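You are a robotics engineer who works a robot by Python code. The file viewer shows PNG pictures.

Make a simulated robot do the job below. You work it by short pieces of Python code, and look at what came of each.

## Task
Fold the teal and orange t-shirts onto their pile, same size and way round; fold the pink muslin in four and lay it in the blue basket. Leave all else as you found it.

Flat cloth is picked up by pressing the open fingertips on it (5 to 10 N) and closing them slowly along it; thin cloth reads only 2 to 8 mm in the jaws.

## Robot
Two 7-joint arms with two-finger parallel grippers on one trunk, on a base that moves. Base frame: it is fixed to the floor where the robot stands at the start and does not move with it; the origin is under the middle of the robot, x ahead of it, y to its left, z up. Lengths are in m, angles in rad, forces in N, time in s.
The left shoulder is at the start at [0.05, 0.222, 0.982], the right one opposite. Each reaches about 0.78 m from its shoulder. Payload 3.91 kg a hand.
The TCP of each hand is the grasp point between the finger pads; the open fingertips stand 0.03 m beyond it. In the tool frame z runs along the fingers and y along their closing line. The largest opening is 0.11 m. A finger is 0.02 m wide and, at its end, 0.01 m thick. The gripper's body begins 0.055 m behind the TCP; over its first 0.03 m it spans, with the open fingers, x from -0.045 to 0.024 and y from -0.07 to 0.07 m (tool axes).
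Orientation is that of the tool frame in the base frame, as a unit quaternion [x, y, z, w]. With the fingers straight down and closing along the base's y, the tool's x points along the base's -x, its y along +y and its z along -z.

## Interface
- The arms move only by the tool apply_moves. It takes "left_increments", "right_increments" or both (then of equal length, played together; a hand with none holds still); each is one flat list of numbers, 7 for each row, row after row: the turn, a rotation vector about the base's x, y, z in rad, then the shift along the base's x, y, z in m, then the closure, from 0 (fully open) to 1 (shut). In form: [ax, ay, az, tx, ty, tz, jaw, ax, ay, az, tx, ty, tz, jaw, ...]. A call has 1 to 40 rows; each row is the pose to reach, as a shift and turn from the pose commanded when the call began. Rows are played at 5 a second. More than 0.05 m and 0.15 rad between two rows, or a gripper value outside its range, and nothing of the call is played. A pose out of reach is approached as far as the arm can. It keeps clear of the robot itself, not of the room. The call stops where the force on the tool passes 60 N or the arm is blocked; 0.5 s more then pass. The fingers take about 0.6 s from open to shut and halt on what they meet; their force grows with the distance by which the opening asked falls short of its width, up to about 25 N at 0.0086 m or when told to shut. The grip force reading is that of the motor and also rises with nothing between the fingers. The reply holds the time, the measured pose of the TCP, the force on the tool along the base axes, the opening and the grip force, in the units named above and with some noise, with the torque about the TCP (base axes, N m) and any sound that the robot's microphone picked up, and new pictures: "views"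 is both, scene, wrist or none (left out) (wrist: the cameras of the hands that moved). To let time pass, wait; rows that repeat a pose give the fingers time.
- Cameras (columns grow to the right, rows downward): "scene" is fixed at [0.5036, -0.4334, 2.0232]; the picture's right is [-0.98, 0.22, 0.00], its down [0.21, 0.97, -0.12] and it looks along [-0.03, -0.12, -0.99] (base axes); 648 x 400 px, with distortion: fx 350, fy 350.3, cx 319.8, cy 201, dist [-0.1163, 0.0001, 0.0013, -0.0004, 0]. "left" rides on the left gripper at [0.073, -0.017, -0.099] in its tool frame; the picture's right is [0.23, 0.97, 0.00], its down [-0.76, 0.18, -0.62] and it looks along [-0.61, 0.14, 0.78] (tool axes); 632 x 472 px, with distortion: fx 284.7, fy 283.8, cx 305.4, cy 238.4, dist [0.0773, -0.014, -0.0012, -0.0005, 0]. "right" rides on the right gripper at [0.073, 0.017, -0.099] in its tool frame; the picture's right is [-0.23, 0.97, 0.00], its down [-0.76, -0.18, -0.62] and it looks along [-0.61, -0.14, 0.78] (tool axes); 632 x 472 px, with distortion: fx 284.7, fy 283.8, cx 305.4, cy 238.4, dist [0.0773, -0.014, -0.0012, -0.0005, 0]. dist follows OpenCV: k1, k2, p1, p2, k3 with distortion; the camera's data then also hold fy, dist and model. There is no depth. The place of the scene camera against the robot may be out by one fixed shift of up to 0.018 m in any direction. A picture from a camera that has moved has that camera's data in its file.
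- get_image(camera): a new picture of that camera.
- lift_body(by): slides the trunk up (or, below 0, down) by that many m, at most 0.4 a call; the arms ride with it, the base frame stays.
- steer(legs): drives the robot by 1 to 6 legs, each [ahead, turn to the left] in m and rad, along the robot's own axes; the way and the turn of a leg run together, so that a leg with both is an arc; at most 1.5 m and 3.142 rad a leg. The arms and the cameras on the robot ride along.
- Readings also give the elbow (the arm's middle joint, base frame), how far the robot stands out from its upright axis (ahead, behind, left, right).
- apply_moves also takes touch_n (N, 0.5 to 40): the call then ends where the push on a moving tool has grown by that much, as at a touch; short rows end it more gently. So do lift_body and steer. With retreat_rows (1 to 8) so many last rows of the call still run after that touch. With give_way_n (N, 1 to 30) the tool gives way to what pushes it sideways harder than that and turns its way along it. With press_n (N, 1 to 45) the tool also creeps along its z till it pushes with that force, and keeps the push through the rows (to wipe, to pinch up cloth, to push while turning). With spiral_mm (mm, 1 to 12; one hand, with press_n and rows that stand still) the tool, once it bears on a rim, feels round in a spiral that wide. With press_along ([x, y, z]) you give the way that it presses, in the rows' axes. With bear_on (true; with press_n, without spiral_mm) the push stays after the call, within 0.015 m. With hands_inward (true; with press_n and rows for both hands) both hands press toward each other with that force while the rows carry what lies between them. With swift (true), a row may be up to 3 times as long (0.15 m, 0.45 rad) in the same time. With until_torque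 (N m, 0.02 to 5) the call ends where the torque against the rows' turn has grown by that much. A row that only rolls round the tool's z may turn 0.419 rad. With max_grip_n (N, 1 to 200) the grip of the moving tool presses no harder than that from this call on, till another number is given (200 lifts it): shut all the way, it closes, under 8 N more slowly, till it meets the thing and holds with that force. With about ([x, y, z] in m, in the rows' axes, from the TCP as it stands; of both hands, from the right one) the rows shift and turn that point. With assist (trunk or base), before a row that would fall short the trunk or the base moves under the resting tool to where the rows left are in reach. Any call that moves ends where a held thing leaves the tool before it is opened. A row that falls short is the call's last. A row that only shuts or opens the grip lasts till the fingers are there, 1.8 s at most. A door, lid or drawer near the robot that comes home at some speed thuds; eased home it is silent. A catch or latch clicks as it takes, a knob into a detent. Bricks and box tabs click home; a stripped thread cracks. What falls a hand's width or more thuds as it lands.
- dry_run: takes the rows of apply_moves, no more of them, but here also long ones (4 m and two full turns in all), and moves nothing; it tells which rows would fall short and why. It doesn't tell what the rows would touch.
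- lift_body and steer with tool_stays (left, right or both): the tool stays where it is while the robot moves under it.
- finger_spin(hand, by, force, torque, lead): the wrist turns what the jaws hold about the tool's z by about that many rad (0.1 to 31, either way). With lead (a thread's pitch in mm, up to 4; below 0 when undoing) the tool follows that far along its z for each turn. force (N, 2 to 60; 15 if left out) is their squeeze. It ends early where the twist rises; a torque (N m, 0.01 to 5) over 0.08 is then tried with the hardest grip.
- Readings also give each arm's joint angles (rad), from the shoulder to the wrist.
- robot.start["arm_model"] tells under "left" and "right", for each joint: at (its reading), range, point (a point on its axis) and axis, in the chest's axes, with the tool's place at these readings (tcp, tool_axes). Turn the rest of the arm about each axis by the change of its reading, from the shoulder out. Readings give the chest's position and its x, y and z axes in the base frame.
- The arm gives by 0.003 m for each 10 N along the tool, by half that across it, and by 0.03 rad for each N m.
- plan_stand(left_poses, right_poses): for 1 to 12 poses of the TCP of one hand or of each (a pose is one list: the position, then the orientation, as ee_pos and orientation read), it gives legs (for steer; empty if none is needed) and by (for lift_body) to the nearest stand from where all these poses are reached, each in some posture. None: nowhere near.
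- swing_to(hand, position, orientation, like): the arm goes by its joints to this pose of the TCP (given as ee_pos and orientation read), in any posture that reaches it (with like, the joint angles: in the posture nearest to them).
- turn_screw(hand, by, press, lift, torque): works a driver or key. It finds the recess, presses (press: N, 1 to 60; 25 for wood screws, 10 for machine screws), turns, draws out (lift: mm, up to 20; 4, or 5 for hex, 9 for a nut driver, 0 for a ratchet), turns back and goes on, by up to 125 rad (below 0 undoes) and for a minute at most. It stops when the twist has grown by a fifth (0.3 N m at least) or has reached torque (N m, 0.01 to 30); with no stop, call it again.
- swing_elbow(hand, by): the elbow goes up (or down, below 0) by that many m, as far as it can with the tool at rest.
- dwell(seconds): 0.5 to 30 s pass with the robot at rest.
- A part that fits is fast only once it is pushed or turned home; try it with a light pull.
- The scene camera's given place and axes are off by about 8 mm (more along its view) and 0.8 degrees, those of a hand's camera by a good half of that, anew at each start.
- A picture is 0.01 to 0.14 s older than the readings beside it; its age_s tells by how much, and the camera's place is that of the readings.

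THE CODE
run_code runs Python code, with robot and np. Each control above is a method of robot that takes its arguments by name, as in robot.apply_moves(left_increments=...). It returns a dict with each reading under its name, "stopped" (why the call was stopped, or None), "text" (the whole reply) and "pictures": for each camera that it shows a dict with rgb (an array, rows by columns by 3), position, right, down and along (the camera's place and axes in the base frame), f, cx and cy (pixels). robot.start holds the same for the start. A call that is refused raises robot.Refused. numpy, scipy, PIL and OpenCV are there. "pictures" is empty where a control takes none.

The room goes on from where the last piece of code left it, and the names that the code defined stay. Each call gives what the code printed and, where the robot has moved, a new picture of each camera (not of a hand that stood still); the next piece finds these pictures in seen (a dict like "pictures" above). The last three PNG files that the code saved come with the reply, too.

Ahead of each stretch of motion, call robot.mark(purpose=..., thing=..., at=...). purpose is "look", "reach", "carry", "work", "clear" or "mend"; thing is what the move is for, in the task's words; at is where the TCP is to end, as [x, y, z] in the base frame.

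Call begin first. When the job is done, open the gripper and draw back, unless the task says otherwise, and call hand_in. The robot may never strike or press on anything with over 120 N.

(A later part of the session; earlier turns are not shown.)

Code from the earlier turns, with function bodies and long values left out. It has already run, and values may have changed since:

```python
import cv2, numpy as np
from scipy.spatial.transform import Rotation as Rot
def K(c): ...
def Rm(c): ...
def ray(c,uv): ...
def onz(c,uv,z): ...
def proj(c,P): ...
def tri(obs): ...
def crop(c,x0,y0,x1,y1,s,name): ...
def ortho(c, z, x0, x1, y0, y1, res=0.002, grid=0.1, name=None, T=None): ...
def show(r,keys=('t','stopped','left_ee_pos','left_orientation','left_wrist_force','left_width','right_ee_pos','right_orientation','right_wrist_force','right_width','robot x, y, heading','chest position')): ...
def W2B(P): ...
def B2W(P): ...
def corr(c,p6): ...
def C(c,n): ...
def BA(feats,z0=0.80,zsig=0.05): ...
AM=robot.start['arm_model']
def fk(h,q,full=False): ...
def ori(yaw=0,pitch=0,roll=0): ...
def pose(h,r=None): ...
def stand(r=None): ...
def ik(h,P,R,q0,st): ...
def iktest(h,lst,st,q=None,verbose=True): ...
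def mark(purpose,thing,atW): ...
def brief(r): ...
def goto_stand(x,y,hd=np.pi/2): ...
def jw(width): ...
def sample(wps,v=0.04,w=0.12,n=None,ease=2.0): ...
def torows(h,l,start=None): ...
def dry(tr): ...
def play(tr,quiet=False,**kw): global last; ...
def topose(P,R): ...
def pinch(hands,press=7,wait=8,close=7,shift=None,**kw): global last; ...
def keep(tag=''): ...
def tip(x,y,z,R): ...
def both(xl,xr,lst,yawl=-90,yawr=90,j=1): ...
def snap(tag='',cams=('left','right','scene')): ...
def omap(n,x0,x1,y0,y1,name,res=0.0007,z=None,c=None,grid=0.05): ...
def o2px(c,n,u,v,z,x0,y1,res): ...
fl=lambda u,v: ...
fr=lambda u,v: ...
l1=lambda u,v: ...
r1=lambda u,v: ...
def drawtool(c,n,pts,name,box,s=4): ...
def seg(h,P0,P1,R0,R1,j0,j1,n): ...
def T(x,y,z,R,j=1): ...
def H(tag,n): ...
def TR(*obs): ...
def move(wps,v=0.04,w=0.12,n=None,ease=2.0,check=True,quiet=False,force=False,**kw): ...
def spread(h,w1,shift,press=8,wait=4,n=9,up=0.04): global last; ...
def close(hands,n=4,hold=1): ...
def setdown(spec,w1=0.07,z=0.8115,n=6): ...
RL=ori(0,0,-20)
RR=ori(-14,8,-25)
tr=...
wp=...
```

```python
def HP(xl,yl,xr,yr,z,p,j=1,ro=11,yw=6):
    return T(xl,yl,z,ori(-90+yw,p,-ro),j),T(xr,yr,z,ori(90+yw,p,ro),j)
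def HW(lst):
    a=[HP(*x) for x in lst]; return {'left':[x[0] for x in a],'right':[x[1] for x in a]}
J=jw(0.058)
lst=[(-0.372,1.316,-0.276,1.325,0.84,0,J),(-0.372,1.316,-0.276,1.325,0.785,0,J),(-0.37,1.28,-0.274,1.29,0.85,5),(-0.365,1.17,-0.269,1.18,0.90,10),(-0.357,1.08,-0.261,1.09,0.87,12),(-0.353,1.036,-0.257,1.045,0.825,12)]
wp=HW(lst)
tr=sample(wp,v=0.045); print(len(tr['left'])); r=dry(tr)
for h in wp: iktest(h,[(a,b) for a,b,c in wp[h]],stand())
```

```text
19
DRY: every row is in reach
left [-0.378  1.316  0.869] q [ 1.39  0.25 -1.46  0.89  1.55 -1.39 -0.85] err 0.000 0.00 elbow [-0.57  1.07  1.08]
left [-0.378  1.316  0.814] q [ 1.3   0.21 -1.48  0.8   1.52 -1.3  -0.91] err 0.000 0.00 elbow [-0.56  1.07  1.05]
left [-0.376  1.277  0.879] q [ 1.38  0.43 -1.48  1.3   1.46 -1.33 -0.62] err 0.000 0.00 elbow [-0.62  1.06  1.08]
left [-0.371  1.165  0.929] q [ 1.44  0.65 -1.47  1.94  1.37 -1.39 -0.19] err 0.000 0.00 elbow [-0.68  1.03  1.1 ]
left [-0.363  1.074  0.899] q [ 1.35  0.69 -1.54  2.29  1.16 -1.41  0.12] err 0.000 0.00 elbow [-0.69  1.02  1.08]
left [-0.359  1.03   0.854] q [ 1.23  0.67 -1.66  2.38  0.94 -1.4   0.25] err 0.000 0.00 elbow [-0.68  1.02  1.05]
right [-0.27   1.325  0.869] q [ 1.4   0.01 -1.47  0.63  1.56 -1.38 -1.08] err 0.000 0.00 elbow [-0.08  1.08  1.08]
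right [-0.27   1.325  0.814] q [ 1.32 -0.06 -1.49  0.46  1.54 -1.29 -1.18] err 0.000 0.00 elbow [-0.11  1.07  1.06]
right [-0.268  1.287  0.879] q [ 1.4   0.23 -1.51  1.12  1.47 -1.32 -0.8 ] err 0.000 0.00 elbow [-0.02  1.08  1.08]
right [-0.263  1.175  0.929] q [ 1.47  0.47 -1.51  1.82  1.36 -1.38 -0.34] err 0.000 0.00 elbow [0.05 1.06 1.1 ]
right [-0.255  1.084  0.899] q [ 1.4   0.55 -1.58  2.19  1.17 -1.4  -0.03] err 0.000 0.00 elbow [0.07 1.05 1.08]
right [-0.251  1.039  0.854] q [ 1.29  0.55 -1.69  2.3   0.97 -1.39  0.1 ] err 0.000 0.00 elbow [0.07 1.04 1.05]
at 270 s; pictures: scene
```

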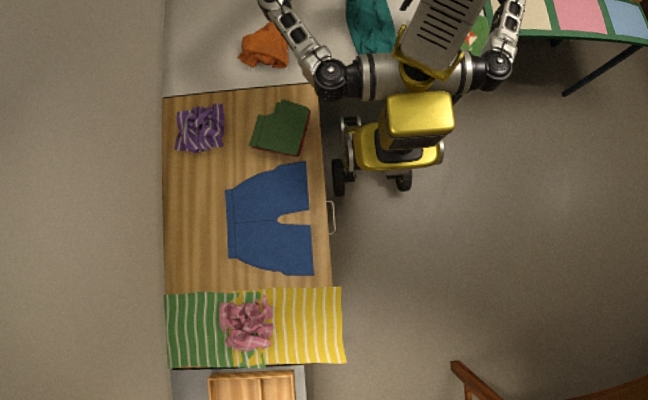

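```python
mark('reach','teal t-shirt',[-0.324,1.32,0.815])
wp=HW([(-0.378,1.30,-0.268,1.29,0.875,0,J),(-0.372,1.316,-0.276,1.325,0.825,0,J)])
move(wp,v=0.04)
snap('hf0')
omap('left',-0.45,-0.2,1.2,1.40,'b.png',0.0003)
omap('right',-0.45,-0.2,1.2,1.40,'c.png',0.0003)
```

```text
DRY: every row is in reach
t=272.3 stopped=None
 left P=[-0.3777  1.3162  0.8542] z=[ 0.19  0.   -0.98] y=[-0.1   0.99 -0.02] F=[-0.6  0.   1.1] w=0.0588 gf=0.2 q=[ 1.37  0.24 -1.48  0.87  1.55 -1.37 -0.86]
 right P=[-0.2702  1.3246  0.8543] z=[-0.19  0.   -0.98] y=[ 0.1  -0.99 -0.02] F=[1.8 0.  1.4] w=0.0584 gf=0.1 q=[ 1.38  0.01 -1.46  0.61  1.53 -1.36 -1.09] 
 stand [-0.29   0.735  1.129  1.572] left joints allow a turn about the tool's z of: [2.094, -3.84] right joints allow a turn about the tool's z of: [4.014, -1.92]
at 272 s; pictures: scene, right, left, b.png, c.png
```

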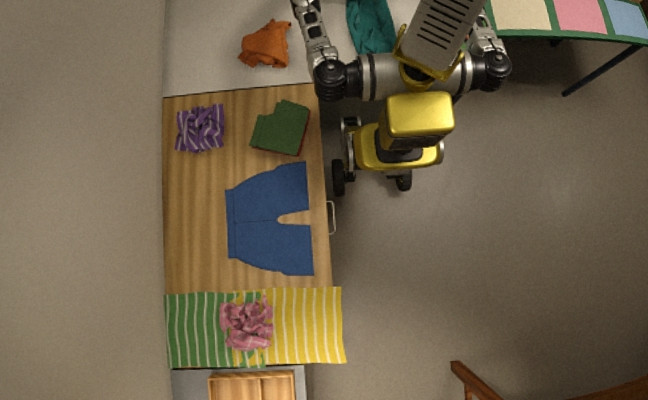

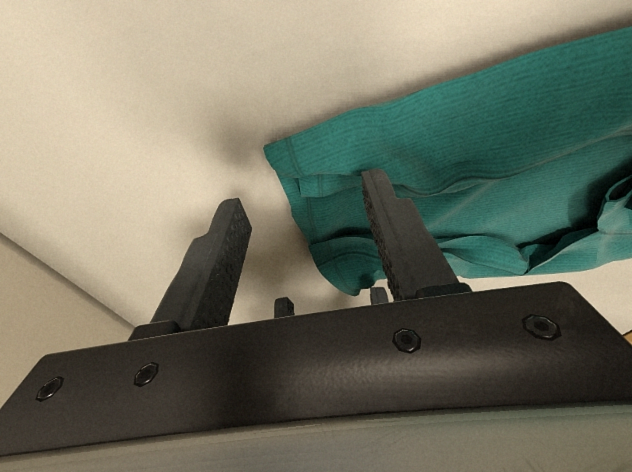

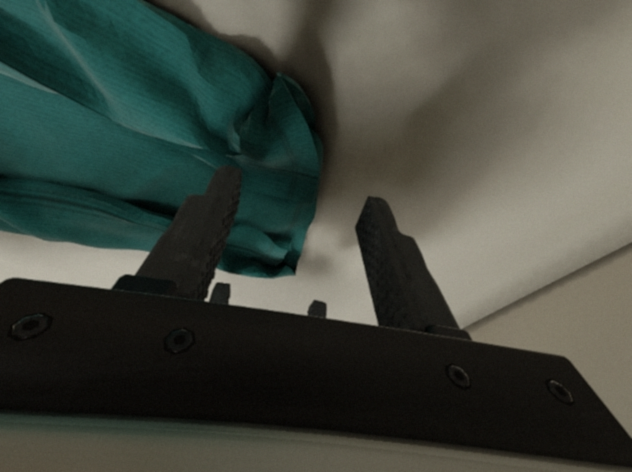

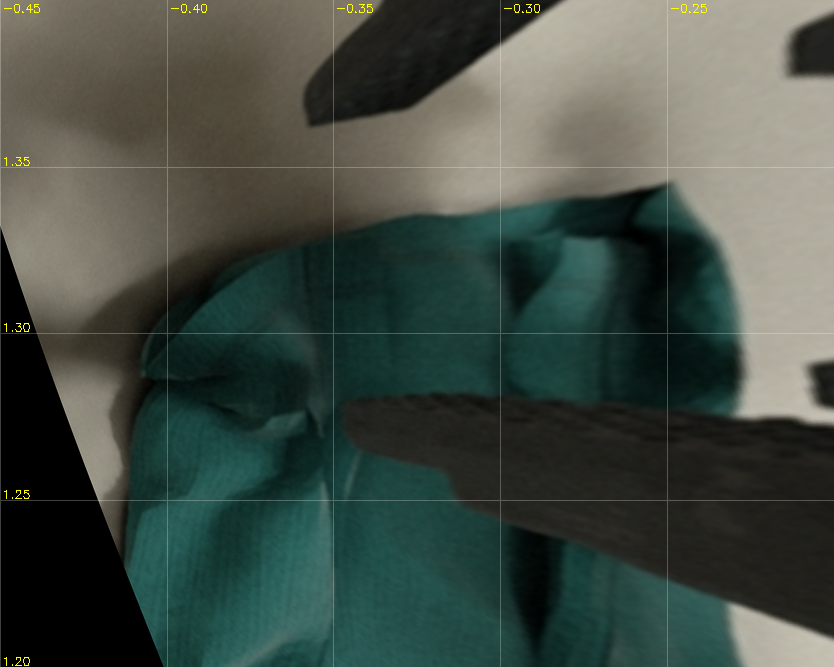

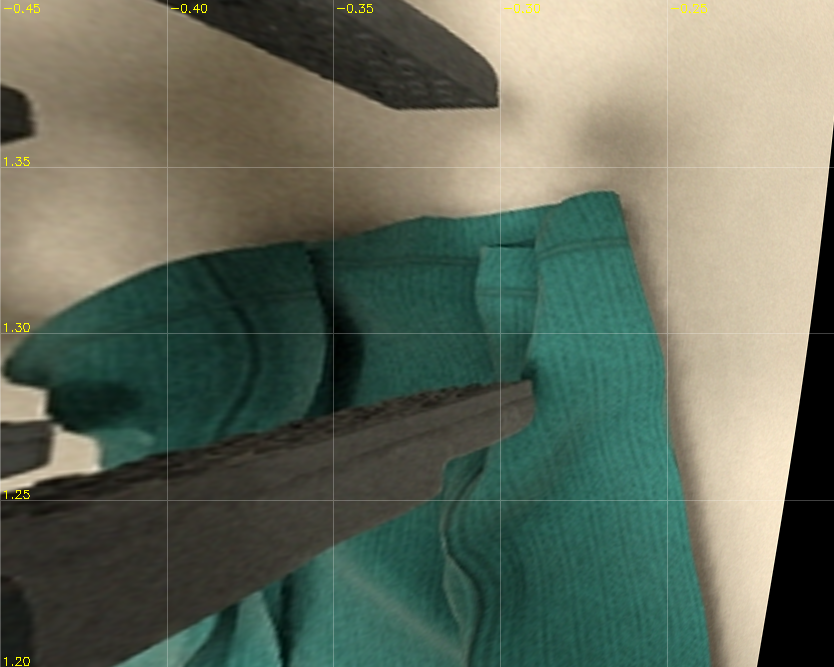

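```python
wp=HW([(-0.371,1.311,-0.277,1.326,0.80,0,J),(-0.371,1.311,-0.277,1.326,0.7845,0,J)])
move(wp,v=0.02)
pinch(['left','right'],press=7,wait=4,close=7,shift={'left':[0.002,-0.018,0],'right':[0.002,-0.018,0]})
```

```text
DRY: every row is in reach
t=273.6 stopped=None
 left P=[-0.377   1.3111  0.8154] z=[ 0.19 -0.   -0.98] y=[-0.1   0.99 -0.02] F=[0.7 0.7 3.3] w=0.0586 gf=0.1 q=[ 1.3   0.23 -1.48  0.84  1.52 -1.3  -0.89]
 right P=[-0.2713  1.3261  0.8159] z=[-0.19  0.   -0.98] y=[ 0.1  -0.99 -0.02] F=[1.9 0.8 5.2] w=0.0584 gf=0.1 q=[ 1.31 -0.06 -1.46  0.46  1.51 -1.3  -1.18] 
 stand [-0.29   0.735  1.13   1.572] left joints allow a turn about the tool's z of: [2.094, -3.84] right joints allow a turn about the tool's z of: [4.189, -1.745]
t=276.3 stopped=None
 left P=[-0.3742  1.2937  0.8151] z=[ 0.2   0.01 -0.98] y=[-0.1   0.99 -0.01] F=[-0.3  3.8  6. ] w=0.0065 gf=18.6 q=[ 1.28  0.29 -1.48  0.99  1.49 -1.29 -0.8 ]
 right P=[-0.2702  1.3087  0.815 ] z=[-0.19  0.   -0.98] y=[ 0.1  -0.99 -0.02] F=[0.9 2.7 6.9] w=0.0042 gf=16.7 q=[ 1.29  0.05 -1.47  0.71  1.48 -1.3  -1.04] 
 stand [-0.29   0.734  1.129  1.574] left joints allow a turn about the tool's z of: [2.094, -3.84] right joints allow a turn about the tool's z of: [4.014, -1.92]
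at 276 s; pictures: scene, right, left
```

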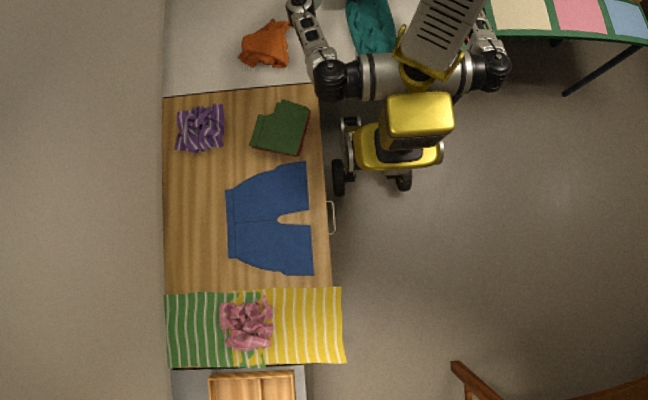

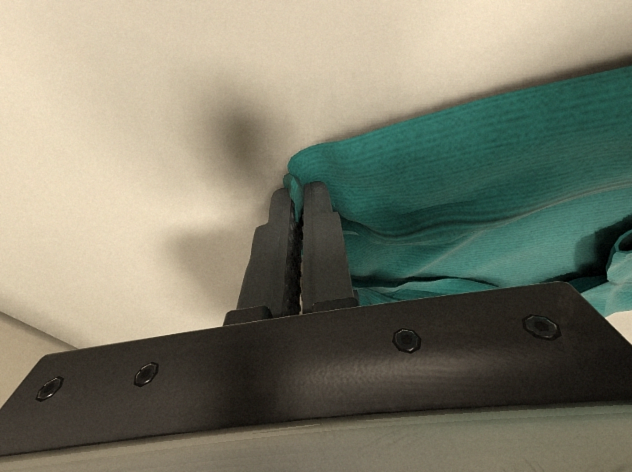

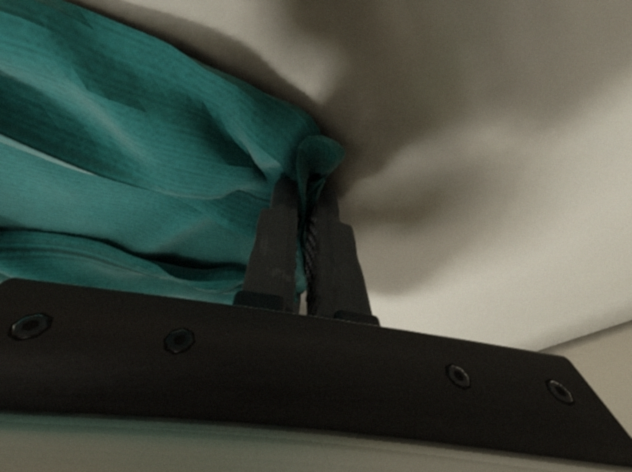

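```python
mark('work','teal t-shirt',[-0.305,1.04,0.855])
wp=HW([(-0.368,1.281,-0.274,1.294,0.83,0),(-0.366,1.23,-0.271,1.241,0.885,4),(-0.362,1.165,-0.267,1.174,0.905,9),(-0.357,1.10,-0.262,1.107,0.89,12),(-0.354,1.06,-0.259,1.066,0.858,12),(-0.352,1.044,-0.257,1.049,0.832,12)])
move(wp,v=0.028)
snap('hf1')
omap('left',-0.50,-0.10,0.92,1.25,'b.png',0.0005)
omap('right',-0.50,-0.10,0.92,1.25,'c.png',0.0005)
omap('scene',-0.50,-0.10,0.92,1.25,'a.png',0.0005)
```

```text
DRY: every row is in reach
t=279.8 stopped=None
 left P=[-0.3574  1.0371  0.8575] z=[ 0.18  0.19 -0.96] y=[-0.1   0.98  0.17] F=[0.2 0.5 1.7] w=0.0063 gf=17.9 q=[ 1.25  0.66 -1.64  2.35  0.99 -1.4   0.23]
 right P=[-0.2502  1.0426  0.8573] z=[-0.19  0.2  -0.96] y=[ 0.1  -0.97 -0.22] F=[0.8 0.6 1.4] w=0.0042 gf=16.3 q=[ 1.26  0.56 -1.65  2.29  0.98 -1.42  0.07] 
 stand [-0.29   0.735  1.13   1.572] left joints allow a turn about the tool's z of: [4.014, -3.316] right joints allow a turn about the tool's z of: [3.491, -3.84]
at 280 s; pictures: scene, right, left, b.png, c.png, a.png
```

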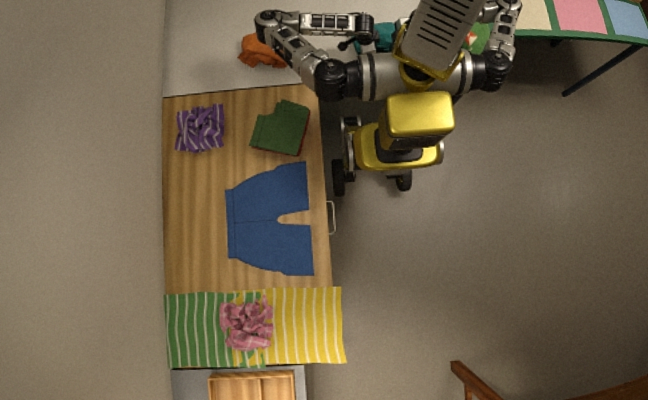

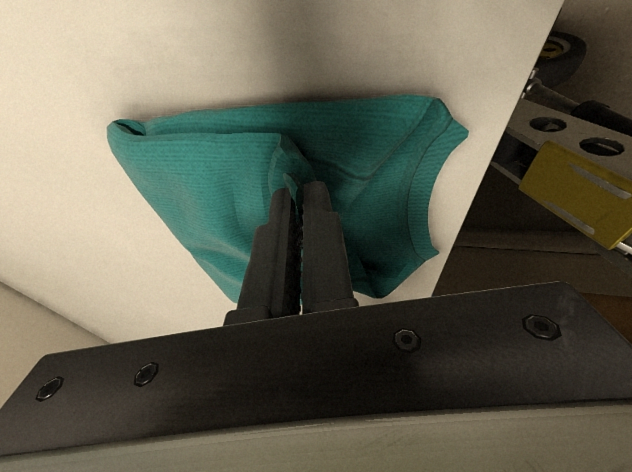

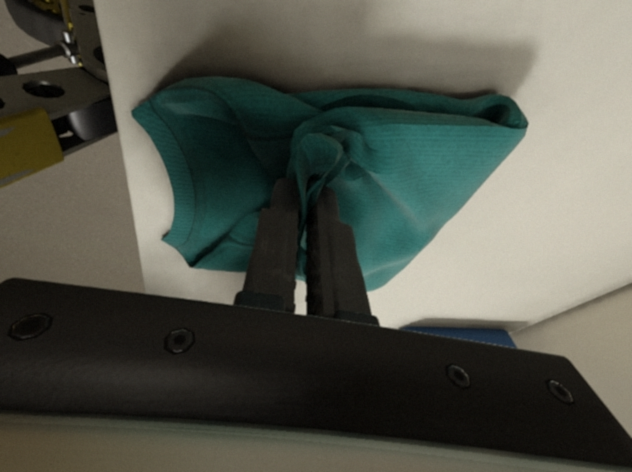

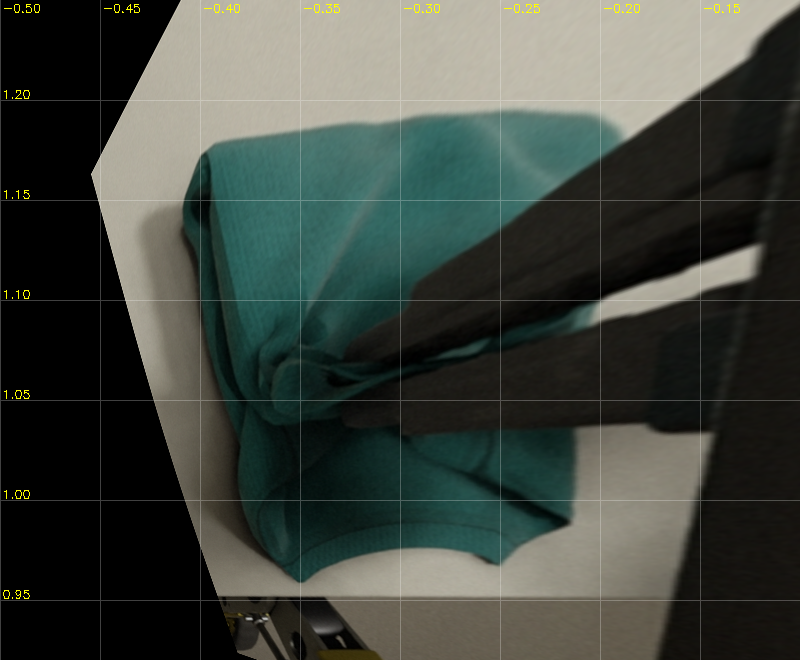

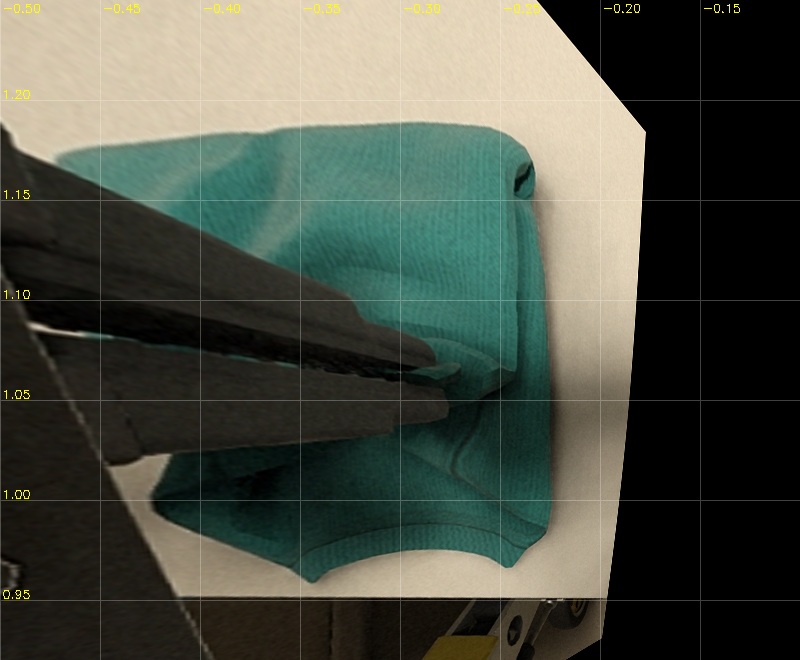

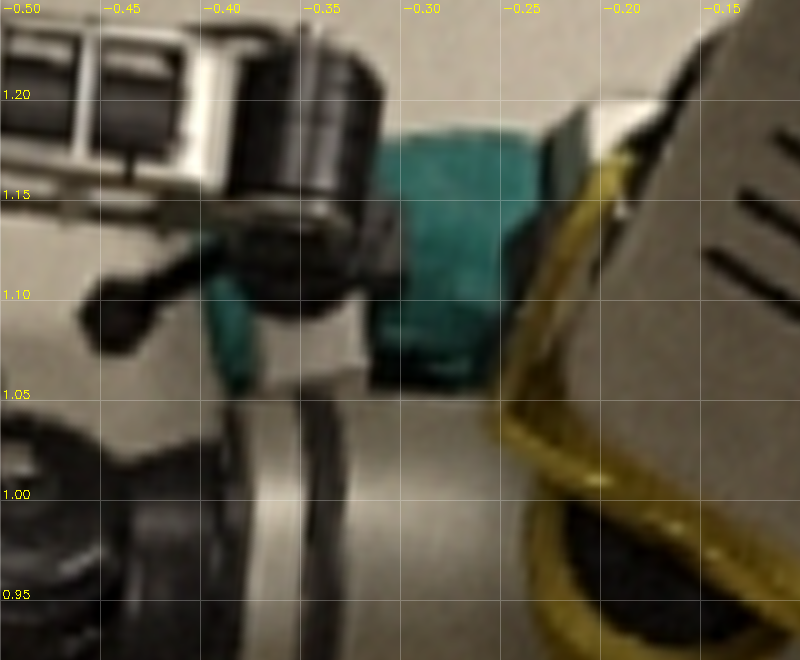

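```python
mark('clear','teal t-shirt',[-0.31,1.03,0.89])
J1=jw(0.03); J2=jw(0.04)
wp=HW([(-0.352,1.038,-0.257,1.043,0.822,12,1),(-0.351,1.026,-0.256,1.031,0.823,10,J1),(-0.350,1.008,-0.255,1.013,0.83,6,J2),(-0.35,1.008,-0.255,1.013,0.865,4,J2)])
move(wp,v=0.012,ease=1)
mark('reach','teal t-shirt',[-0.32,1.15,0.90])
wp=HW([(-0.362,1.06,-0.26,1.066,0.90,2,jw(0.055)),(-0.372,1.135,-0.268,1.143,0.895,0,jw(0.064))])
move(wp,v=0.04)
snap('hf2')
omap('left',-0.50,-0.10,0.92,1.25,'b.png',0.0005)
omap('right',-0.50,-0.10,0.92,1.25,'c.png',0.0005)
```

```text
DRY: every row is in reach
t=282.0 stopped=None
 left P=[-0.3557  1.006   0.8944] z=[ 0.19  0.08 -0.98] y=[-0.1   0.99  0.06] F=[ 0.6 -0.7 -2.1] w=0.0397 gf=0.1 q=[ 1.3   0.65 -1.53  2.42  1.22 -1.47  0.28]
 right P=[-0.2495  1.0106  0.8945] z=[-0.19  0.08 -0.98] y=[ 0.1  -0.99 -0.1 ] F=[1.3 0.7 0. ] w=0.0393 gf=0.1 q=[ 1.3   0.56 -1.54  2.36  1.22 -1.48  0.11] 
 stand [-0.29   0.735  1.13   1.572] left joints allow a turn about the tool's z of: [3.316, -2.967] right joints allow a turn about the tool's z of: [3.142, -3.142]
DRY: every row is in reach
t=283.7 stopped=None
 left P=[-0.3777  1.1357  0.9238] z=[ 0.19 -0.   -0.98] y=[-0.11  0.99 -0.02] F=[ 0.1 -1.4  0.8] w=0.0628 gf=0.2 q=[ 1.39  0.66 -1.43  1.93  1.52 -1.47 -0.21]
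 right P=[-0.2621  1.1433  0.9241] z=[-0.19 -0.   -0.98] y=[ 0.11 -0.99 -0.02] F=[ 0.6 -0.1  0.6] w=0.0630 gf=0.1 q=[ 1.4   0.47 -1.43  1.82  1.48 -1.48 -0.35] 
 stand [-0.29   0.735  1.13   1.572] left joints allow a turn about the tool's z of: [2.793, -3.142] right joints allow a turn about the tool's z of: [3.316, -2.618]
at 284 s; pictures: scene, right, left, b.png, c.png
```

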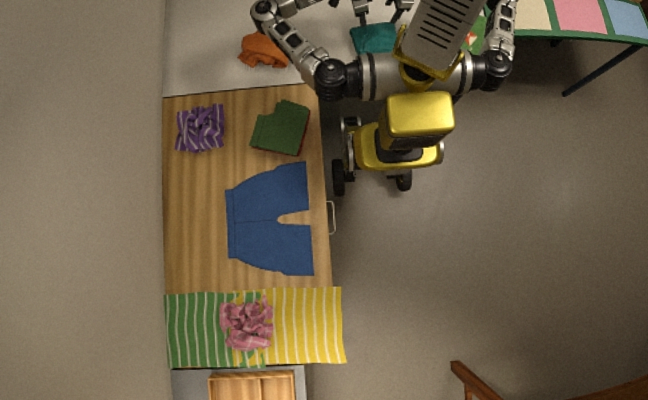

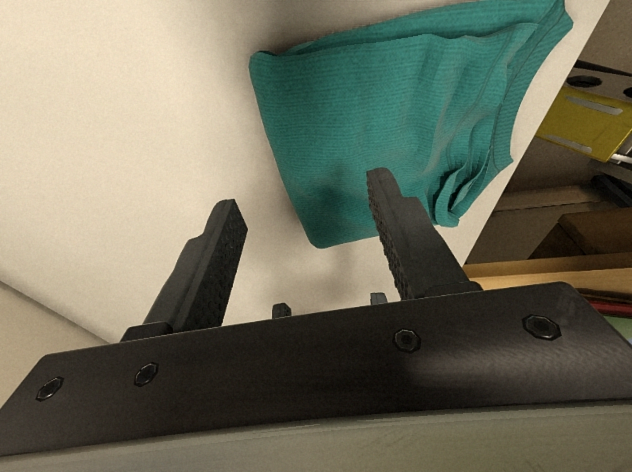

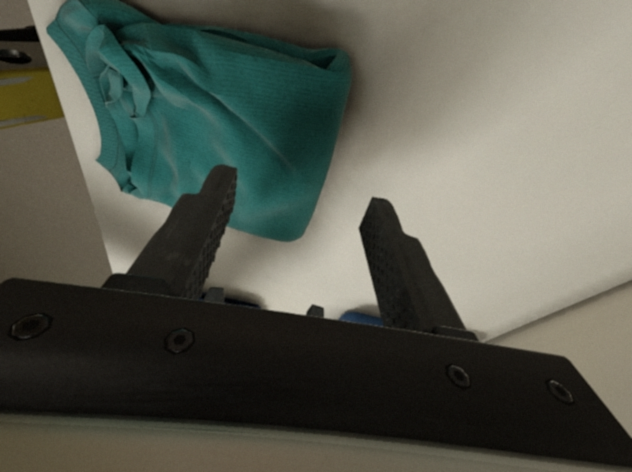

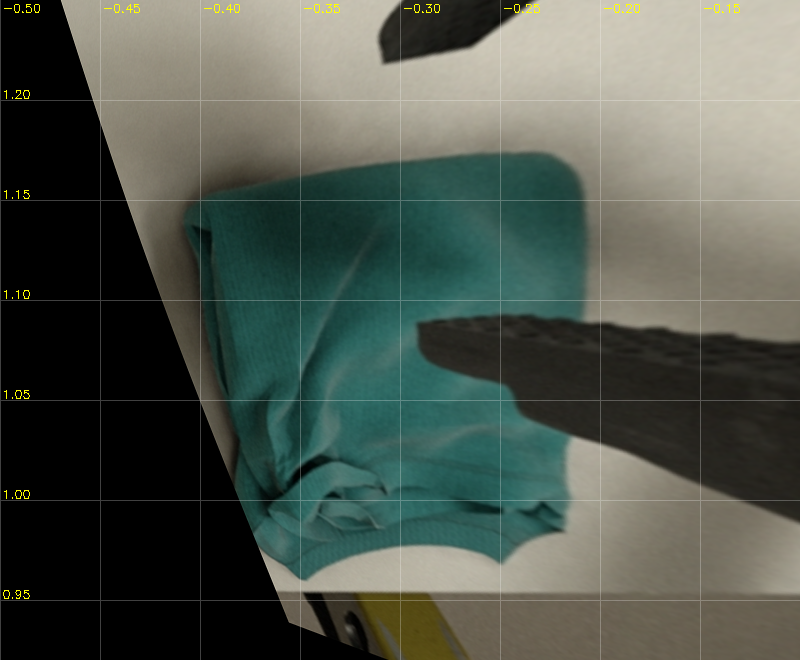

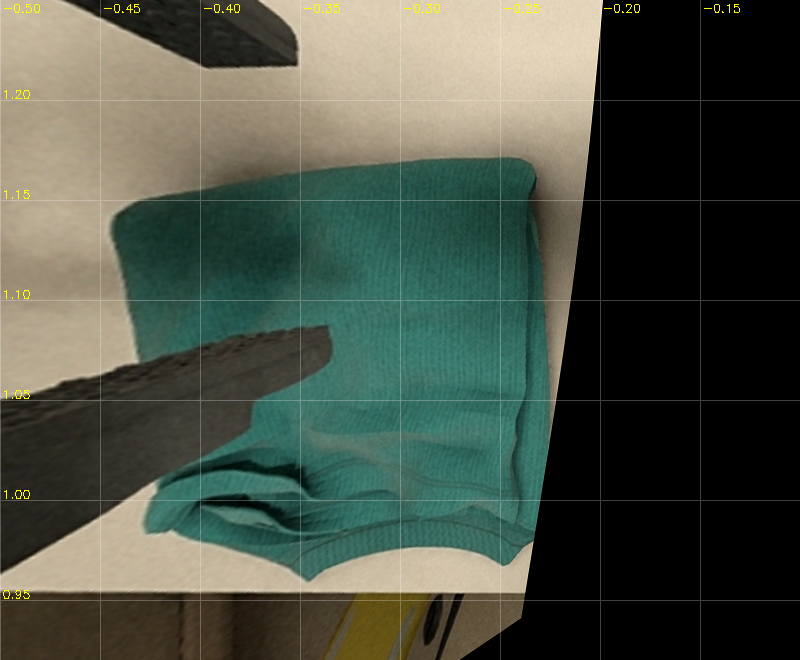

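```python
mark('reach','teal t-shirt',[-0.32,1.153,0.818])
J=jw(0.06)
wp=HW([(-0.370,1.147,-0.270,1.160,0.83,-6,J,11,7),(-0.370,1.148,-0.270,1.161,0.7875,-6,J,11,7)])
move(wp,v=0.028)
snap('pk0')
```

```text
DRY: every row is in reach
t=285.3 stopped=None
 left P=[-0.3757  1.1502  0.8174] z=[ 0.19 -0.1  -0.98] y=[-0.11  0.99 -0.13] F=[-0.4  0.3  3. ] w=0.0596 gf=0.1 q=[ 1.23  0.58 -1.53  1.69  1.45 -1.33 -0.36]
 right P=[-0.2649  1.1636  0.8181] z=[-0.19 -0.1  -0.98] y=[ 0.12 -0.99  0.08] F=[ 1.  -0.3  3.5] w=0.0603 gf=0.2 q=[ 1.23  0.39 -1.53  1.55  1.44 -1.34 -0.54] 
 stand [-0.29   0.735  1.129  1.572] left joints allow a turn about the tool's z of: [2.618, -3.316] right joints allow a turn about the tool's z of: [3.84, -2.443]
at 285 s; pictures: scene, right, left
```

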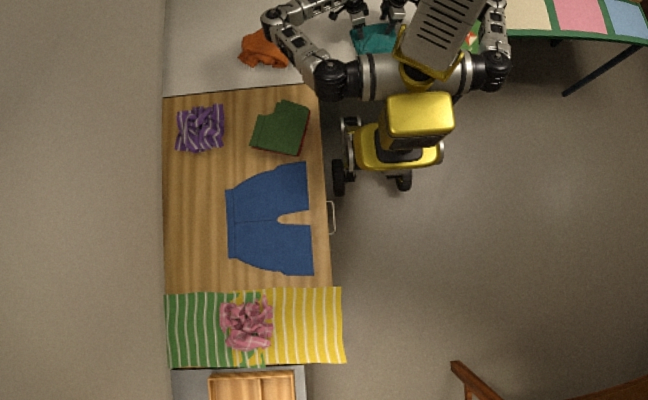

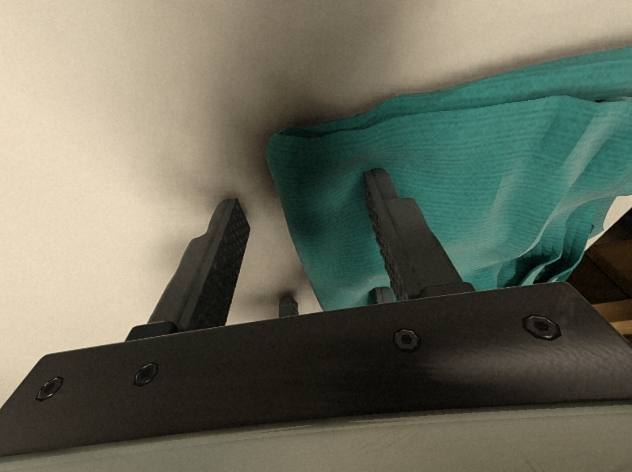

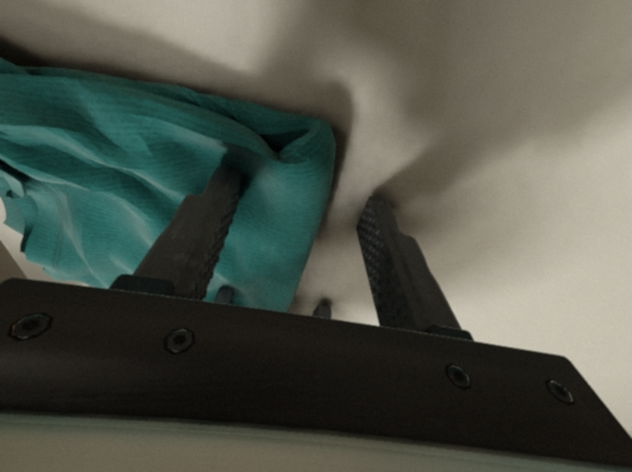

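```python
pinch(['left','right'],press=6,wait=2,close=7,shift={'left':[0.0025,-0.021,0],'right':[0.0025,-0.021,0]})
```

```text
t=287.6 stopped=None
 left P=[-0.3732  1.1309  0.8184] z=[ 0.19 -0.1  -0.98] y=[-0.12  0.99 -0.12] F=[0.6 3.7 5.8] w=0.0086 gf=21.6 q=[ 1.22  0.61 -1.54  1.78  1.42 -1.32 -0.29]
 right P=[-0.2629  1.1441  0.8192] z=[-0.19 -0.1  -0.98] y=[ 0.11 -0.99  0.08] F=[0.5 2.8 6.1] w=0.0080 gf=21.2 q=[ 1.22  0.43 -1.53  1.65  1.41 -1.34 -0.48] 
 stand [-0.29   0.735  1.129  1.572] left joints allow a turn about the tool's z of: [2.618, -3.316] right joints allow a turn about the tool's z of: [3.491, -2.443]
at 288 s; pictures: scene, right, left
```

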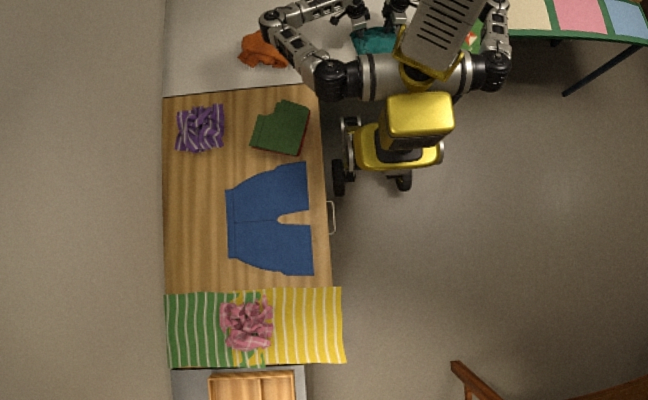

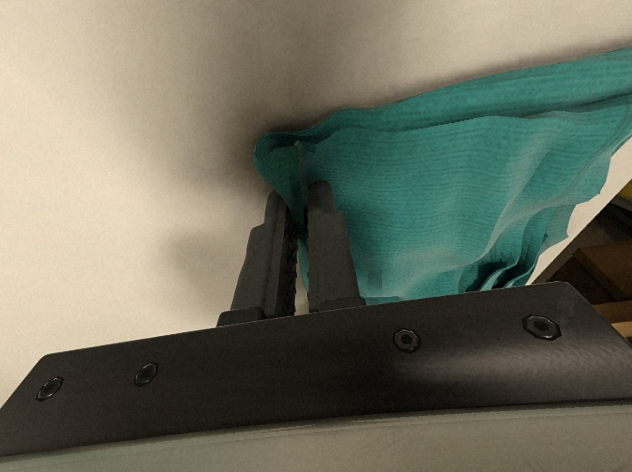

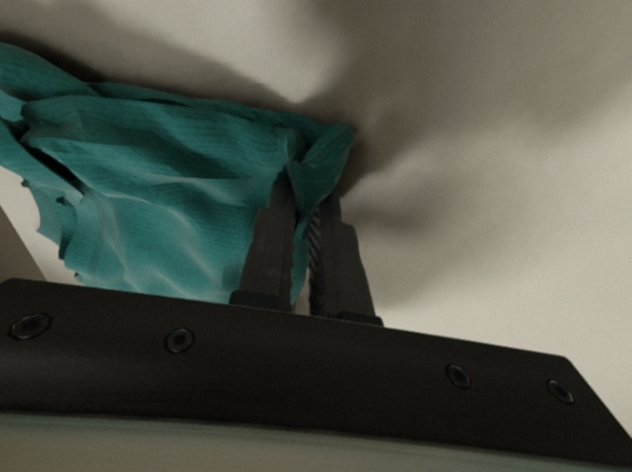

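```python
def HC(x,y,z,p,yw,j=1,half=0.05,ro=11):
    a=np.radians(yw); dx,dy=half*np.cos(a),half*np.sin(a)
    Z=Rot.from_euler('z',yw,degrees=True)
    return T(x-dx,y-dy,z,Z*ori(-90,p,-ro),j),T(x+dx,y+dy,z,Z*ori(90,p,ro),j)
def HCW(lst,**kw):
    a=[HC(*x,**kw) for x in lst]; return {'left':[x[0] for x in a],'right':[x[1] for x in a]}
mark('carry','teal t-shirt',[0.04,1.0,0.89])
wp=HCW([(-0.317,1.128,0.84,-6,7.4),(-0.313,1.10,0.91,-3,7),(-0.305,1.10,0.97,2,7),(-0.28,1.13,1.02,8,7)])
move(wp,v=0.03)
snap('pk1')
st=stand().copy(); st[3]=np.radians(70)
wp=HCW([(-0.08,1.18,1.02,8,-7),(0.04,1.215,1.01,8,0),(0.04,1.12,0.955,15,0),(0.04,1.03,0.885,30,0),(0.04,1.0,0.865,35,0)])
for h in wp: iktest(h,[(a,b) for a,b,c in wp[h]],st)
print(np.round(AM['left']['range'],2))
```

```text
DRY: every row is in reach
t=290.2 stopped=None
 left P=[-0.3352  1.1171  1.0474] z=[ 0.18  0.15 -0.97] y=[-0.12  0.98  0.13] F=[-0.5 -1.3 -2.3] w=0.0084 gf=20.2 q=[ 1.64  0.52 -1.29  1.99  1.62 -1.64  0.02]
 right P=[-0.2233  1.1317  1.0471] z=[-0.21  0.11 -0.97] y=[ 0.12 -0.98 -0.14] F=[-0.4  0.8 -0.7] w=0.0078 gf=21.3 q=[ 1.6   0.59 -1.25  1.96  1.66 -1.65 -0.33] 
 stand [-0.29   0.735  1.13   1.572] left joints allow a turn about the tool's z of: [2.967, -2.967] right joints allow a turn about the tool's z of: [3.316, -2.618]
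left [-0.136  1.183  1.049] q [ 1.67  0.32 -1.35  1.56  1.54 -1.61 -0.11] err 0.000 0.00 elbow [-0.45  1.15  1.16]
left [-0.016  1.211  1.039] q [ 1.7  -0.14 -1.41  0.87  1.48 -1.54 -0.22] err 0.000 0.00 elbow [-0.32  1.11  1.17]
left [-0.016  1.112  0.983] q [ 1.63 -0.1  -1.52  1.37  1.32 -1.5   0.23] err 0.000 0.00 elbow [-0.34  1.12  1.15]
left [-0.016  1.015  0.911] q [ 1.57 -0.3  -1.76  1.59  1.04 -1.57  0.67] err 0.000 0.00 elbow [-0.29  1.08  1.13]
left [-0.016  0.983  0.889] q [ 1.32 -0.37 -1.71  1.59  0.75 -1.79  0.64] err 0.000 0.00 elbow [-0.27  1.06  1.06]
right [-0.025  1.169  1.049] q [ 1.6   0.54 -1.27  1.52  1.63 -1.66 -0.81] err 0.000 0.00 elbow [0.15 0.91 1.14]
right [0.096 1.211 1.039] q [ 1.61  0.54 -1.28  1.05  1.61 -1.69 -1.4 ] err 0.000 0.00 elbow [0.15 0.91 1.14]
right [0.096 1.112 0.983] q [ 1.41  0.98 -1.24  1.73  1.59 -1.46 -1.21] err 0.000 0.00 elbow [0.22 0.8  1.11]
right [0.096 1.015 0.911] q [ 1.13  1.46 -1.33  2.21  1.39 -0.89 -1.2 ] err 0.000 0.00 elbow [0.23 0.65 1.11]
right [0.096 0.983 0.889] q [ 1.05  1.6  -1.42  2.31  1.26 -0.65 -1.2 ] err 0.000 0.00 elbow [0.22 0.61 1.13]
[[-1.15  2.97]
 [-0.4   2.57]
 [-2.57  2.57]
 [ 0.03  2.51]
 [-2.86  2.86]
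 [-2.01  2.01]
 [-3.    3.  ]]
at 290 s; pictures: scene, right, left
```

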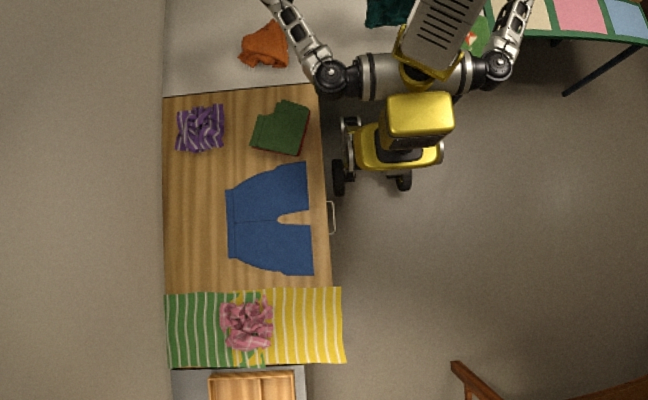

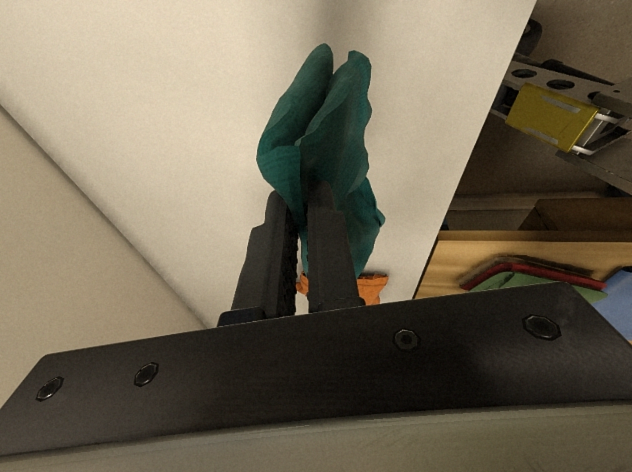

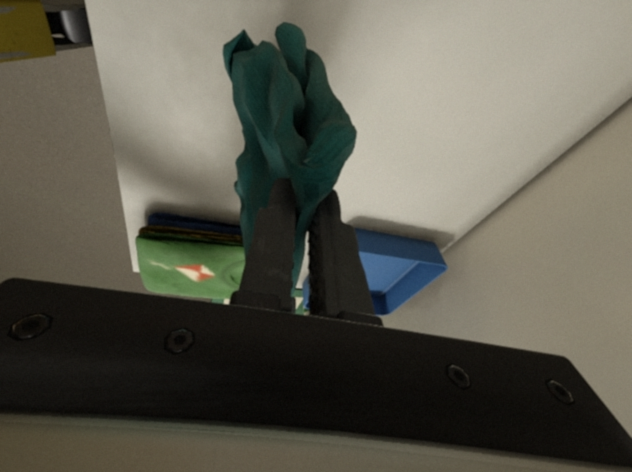

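```python
last=robot.steer(legs=[[0,float(np.radians(65)-stand()[3])]]); brief(last)
wp=HCW([(-0.04,1.17,1.025,8,-7),(0.04,1.212,1.02,8,0)])
move(wp,v=0.035)
snap('pk2')
omap('left',-0.12,0.2,0.93,1.3,'b.png',0.0005,z=0.843)
omap('right',-0.12,0.2,0.93,1.3,'c.png',0.0005,z=0.843)
```

```text
t=293.0 stopped=None
 left P=[-0.1686  1.1003  1.0465] z=[ 0.23  0.06 -0.97] y=[0.31 0.94 0.13] F=[-0.4 -0.1 -1. ] w=0.0082 gf=20.4 q=[ 1.64  0.52 -1.3   1.99  1.62 -1.64  0.02]
 right P=[-0.0614  1.0663  1.0464] z=[-0.14  0.19 -0.97] y=[-0.3  -0.94 -0.14] F=[ 0.2  0.  -0.3] w=0.0076 gf=20.6 q=[ 1.6   0.6  -1.25  1.96  1.65 -1.65 -0.33] 
 stand [-0.29   0.735  1.13   1.134] 
DRY: every row is in reach
t=295.2 stopped=None
 left P=[-0.0154  1.2078  1.0491] z=[ 0.2   0.14 -0.97] y=[0.01 0.99 0.14] F=[-0.9 -1.2 -0.5] w=0.0082 gf=20.6 q=[ 1.69  0.   -1.37  1.03  1.45 -1.59 -0.14]
 right P=[0.0961 1.2074 1.0489] z=[-0.19  0.14 -0.97] y=[-0.   -0.99 -0.14] F=[-0.2 -0.2 -0.8] w=0.0076 gf=20.8 q=[ 1.62  0.38 -1.25  0.92  1.57 -1.71 -1.46] 
 stand [-0.29   0.735  1.13   1.134] left joints allow a turn about the tool's z of: [2.793, -3.142] right joints allow a turn about the tool's z of: [4.363, -1.396]
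at 295 s; pictures: scene, right, left, b.png, c.png
```

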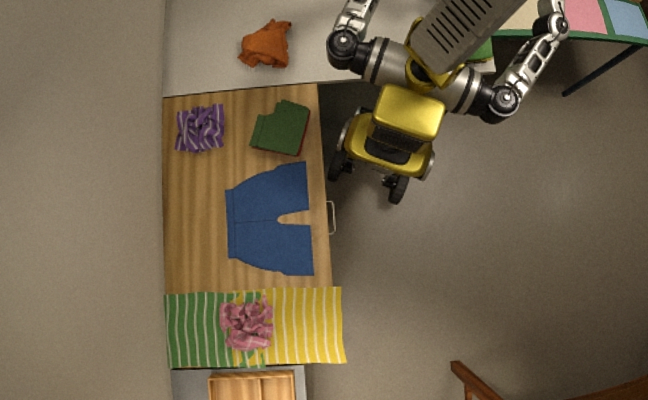

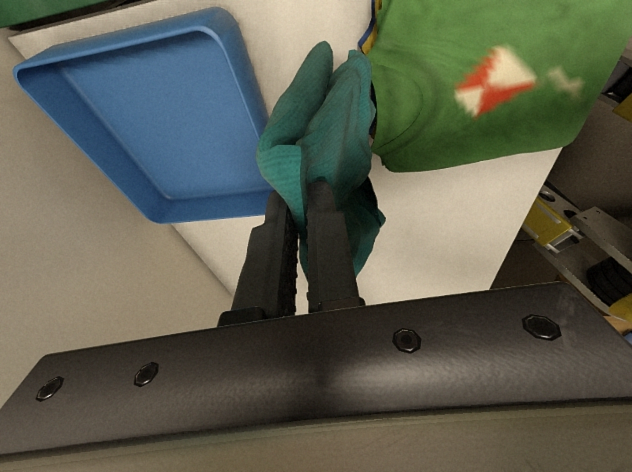

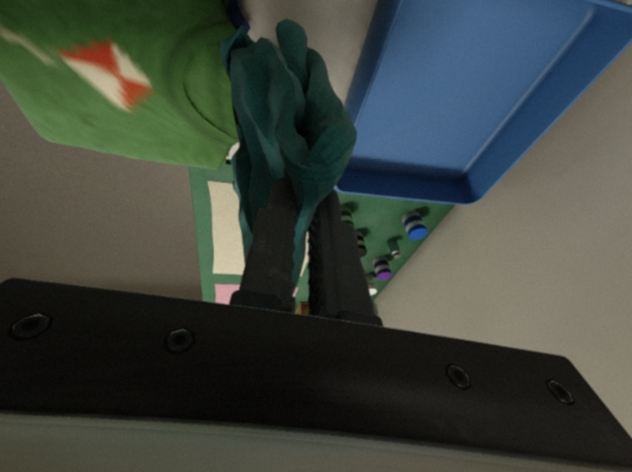

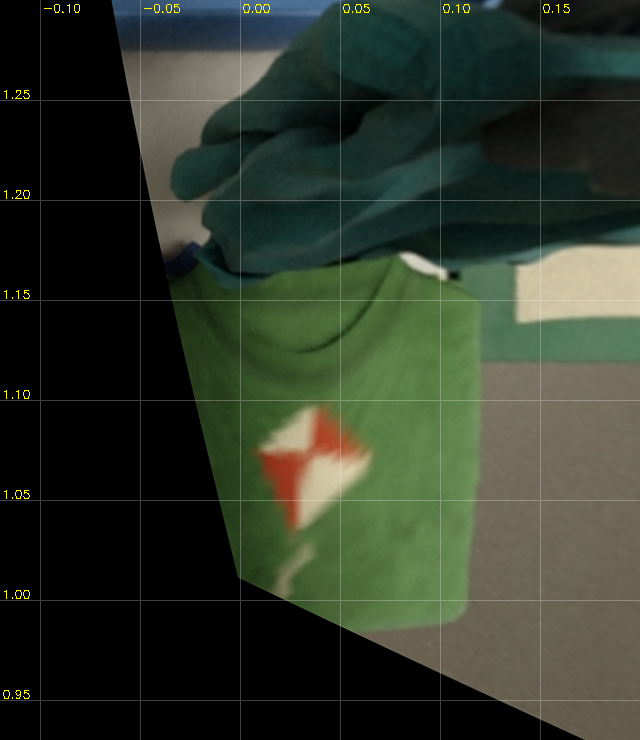

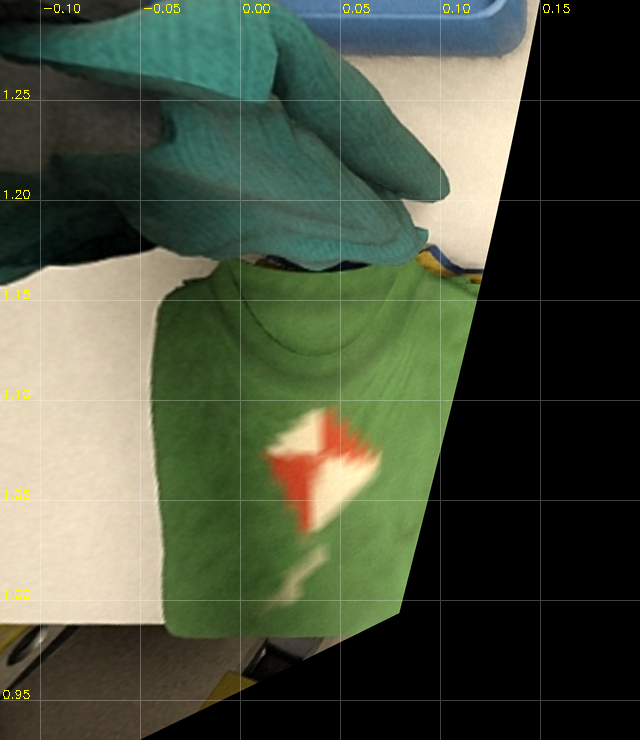

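```python
wp=HCW([(0.039,1.192,0.992,9,0),(0.038,1.138,0.957,15,0),(0.038,1.082,0.918,24,0),(0.038,1.043,0.887,32,0),(0.038,1.024,0.865,36,0)])
move(wp,v=0.02)
snap('pk3')
omap('left',-0.12,0.2,0.93,1.3,'b.png',0.0005,z=0.865)
omap('right',-0.12,0.2,0.93,1.3,'c.png',0.0005,z=0.865)
```

```text
DRY: every row is in reach
t=299.5 stopped=None
 left P=[-0.0176  1.0063  0.8887] z=[ 0.19  0.58 -0.79] y=[-0.    0.81  0.59] F=[-1.  -0.5  1.4] w=0.0082 gf=20.1 q=[ 1.53 -0.29 -1.84  1.65  0.95 -1.65  0.8 ]
 right P=[0.0932 1.0069 0.8892] z=[-0.19  0.57 -0.79] y=[ 0.   -0.81 -0.59] F=[0.6 0.4 1.6] w=0.0073 gf=20.4 q=[ 1.03  1.37 -1.32  2.19  1.25 -0.75 -1.2 ] 
 stand [-0.29   0.735  1.13   1.134] left joints allow a turn about the tool's z of: [3.84, -3.142] right joints allow a turn about the tool's z of: [4.189, -1.745]
at 300 s; pictures: scene, right, left, b.png, c.png
```

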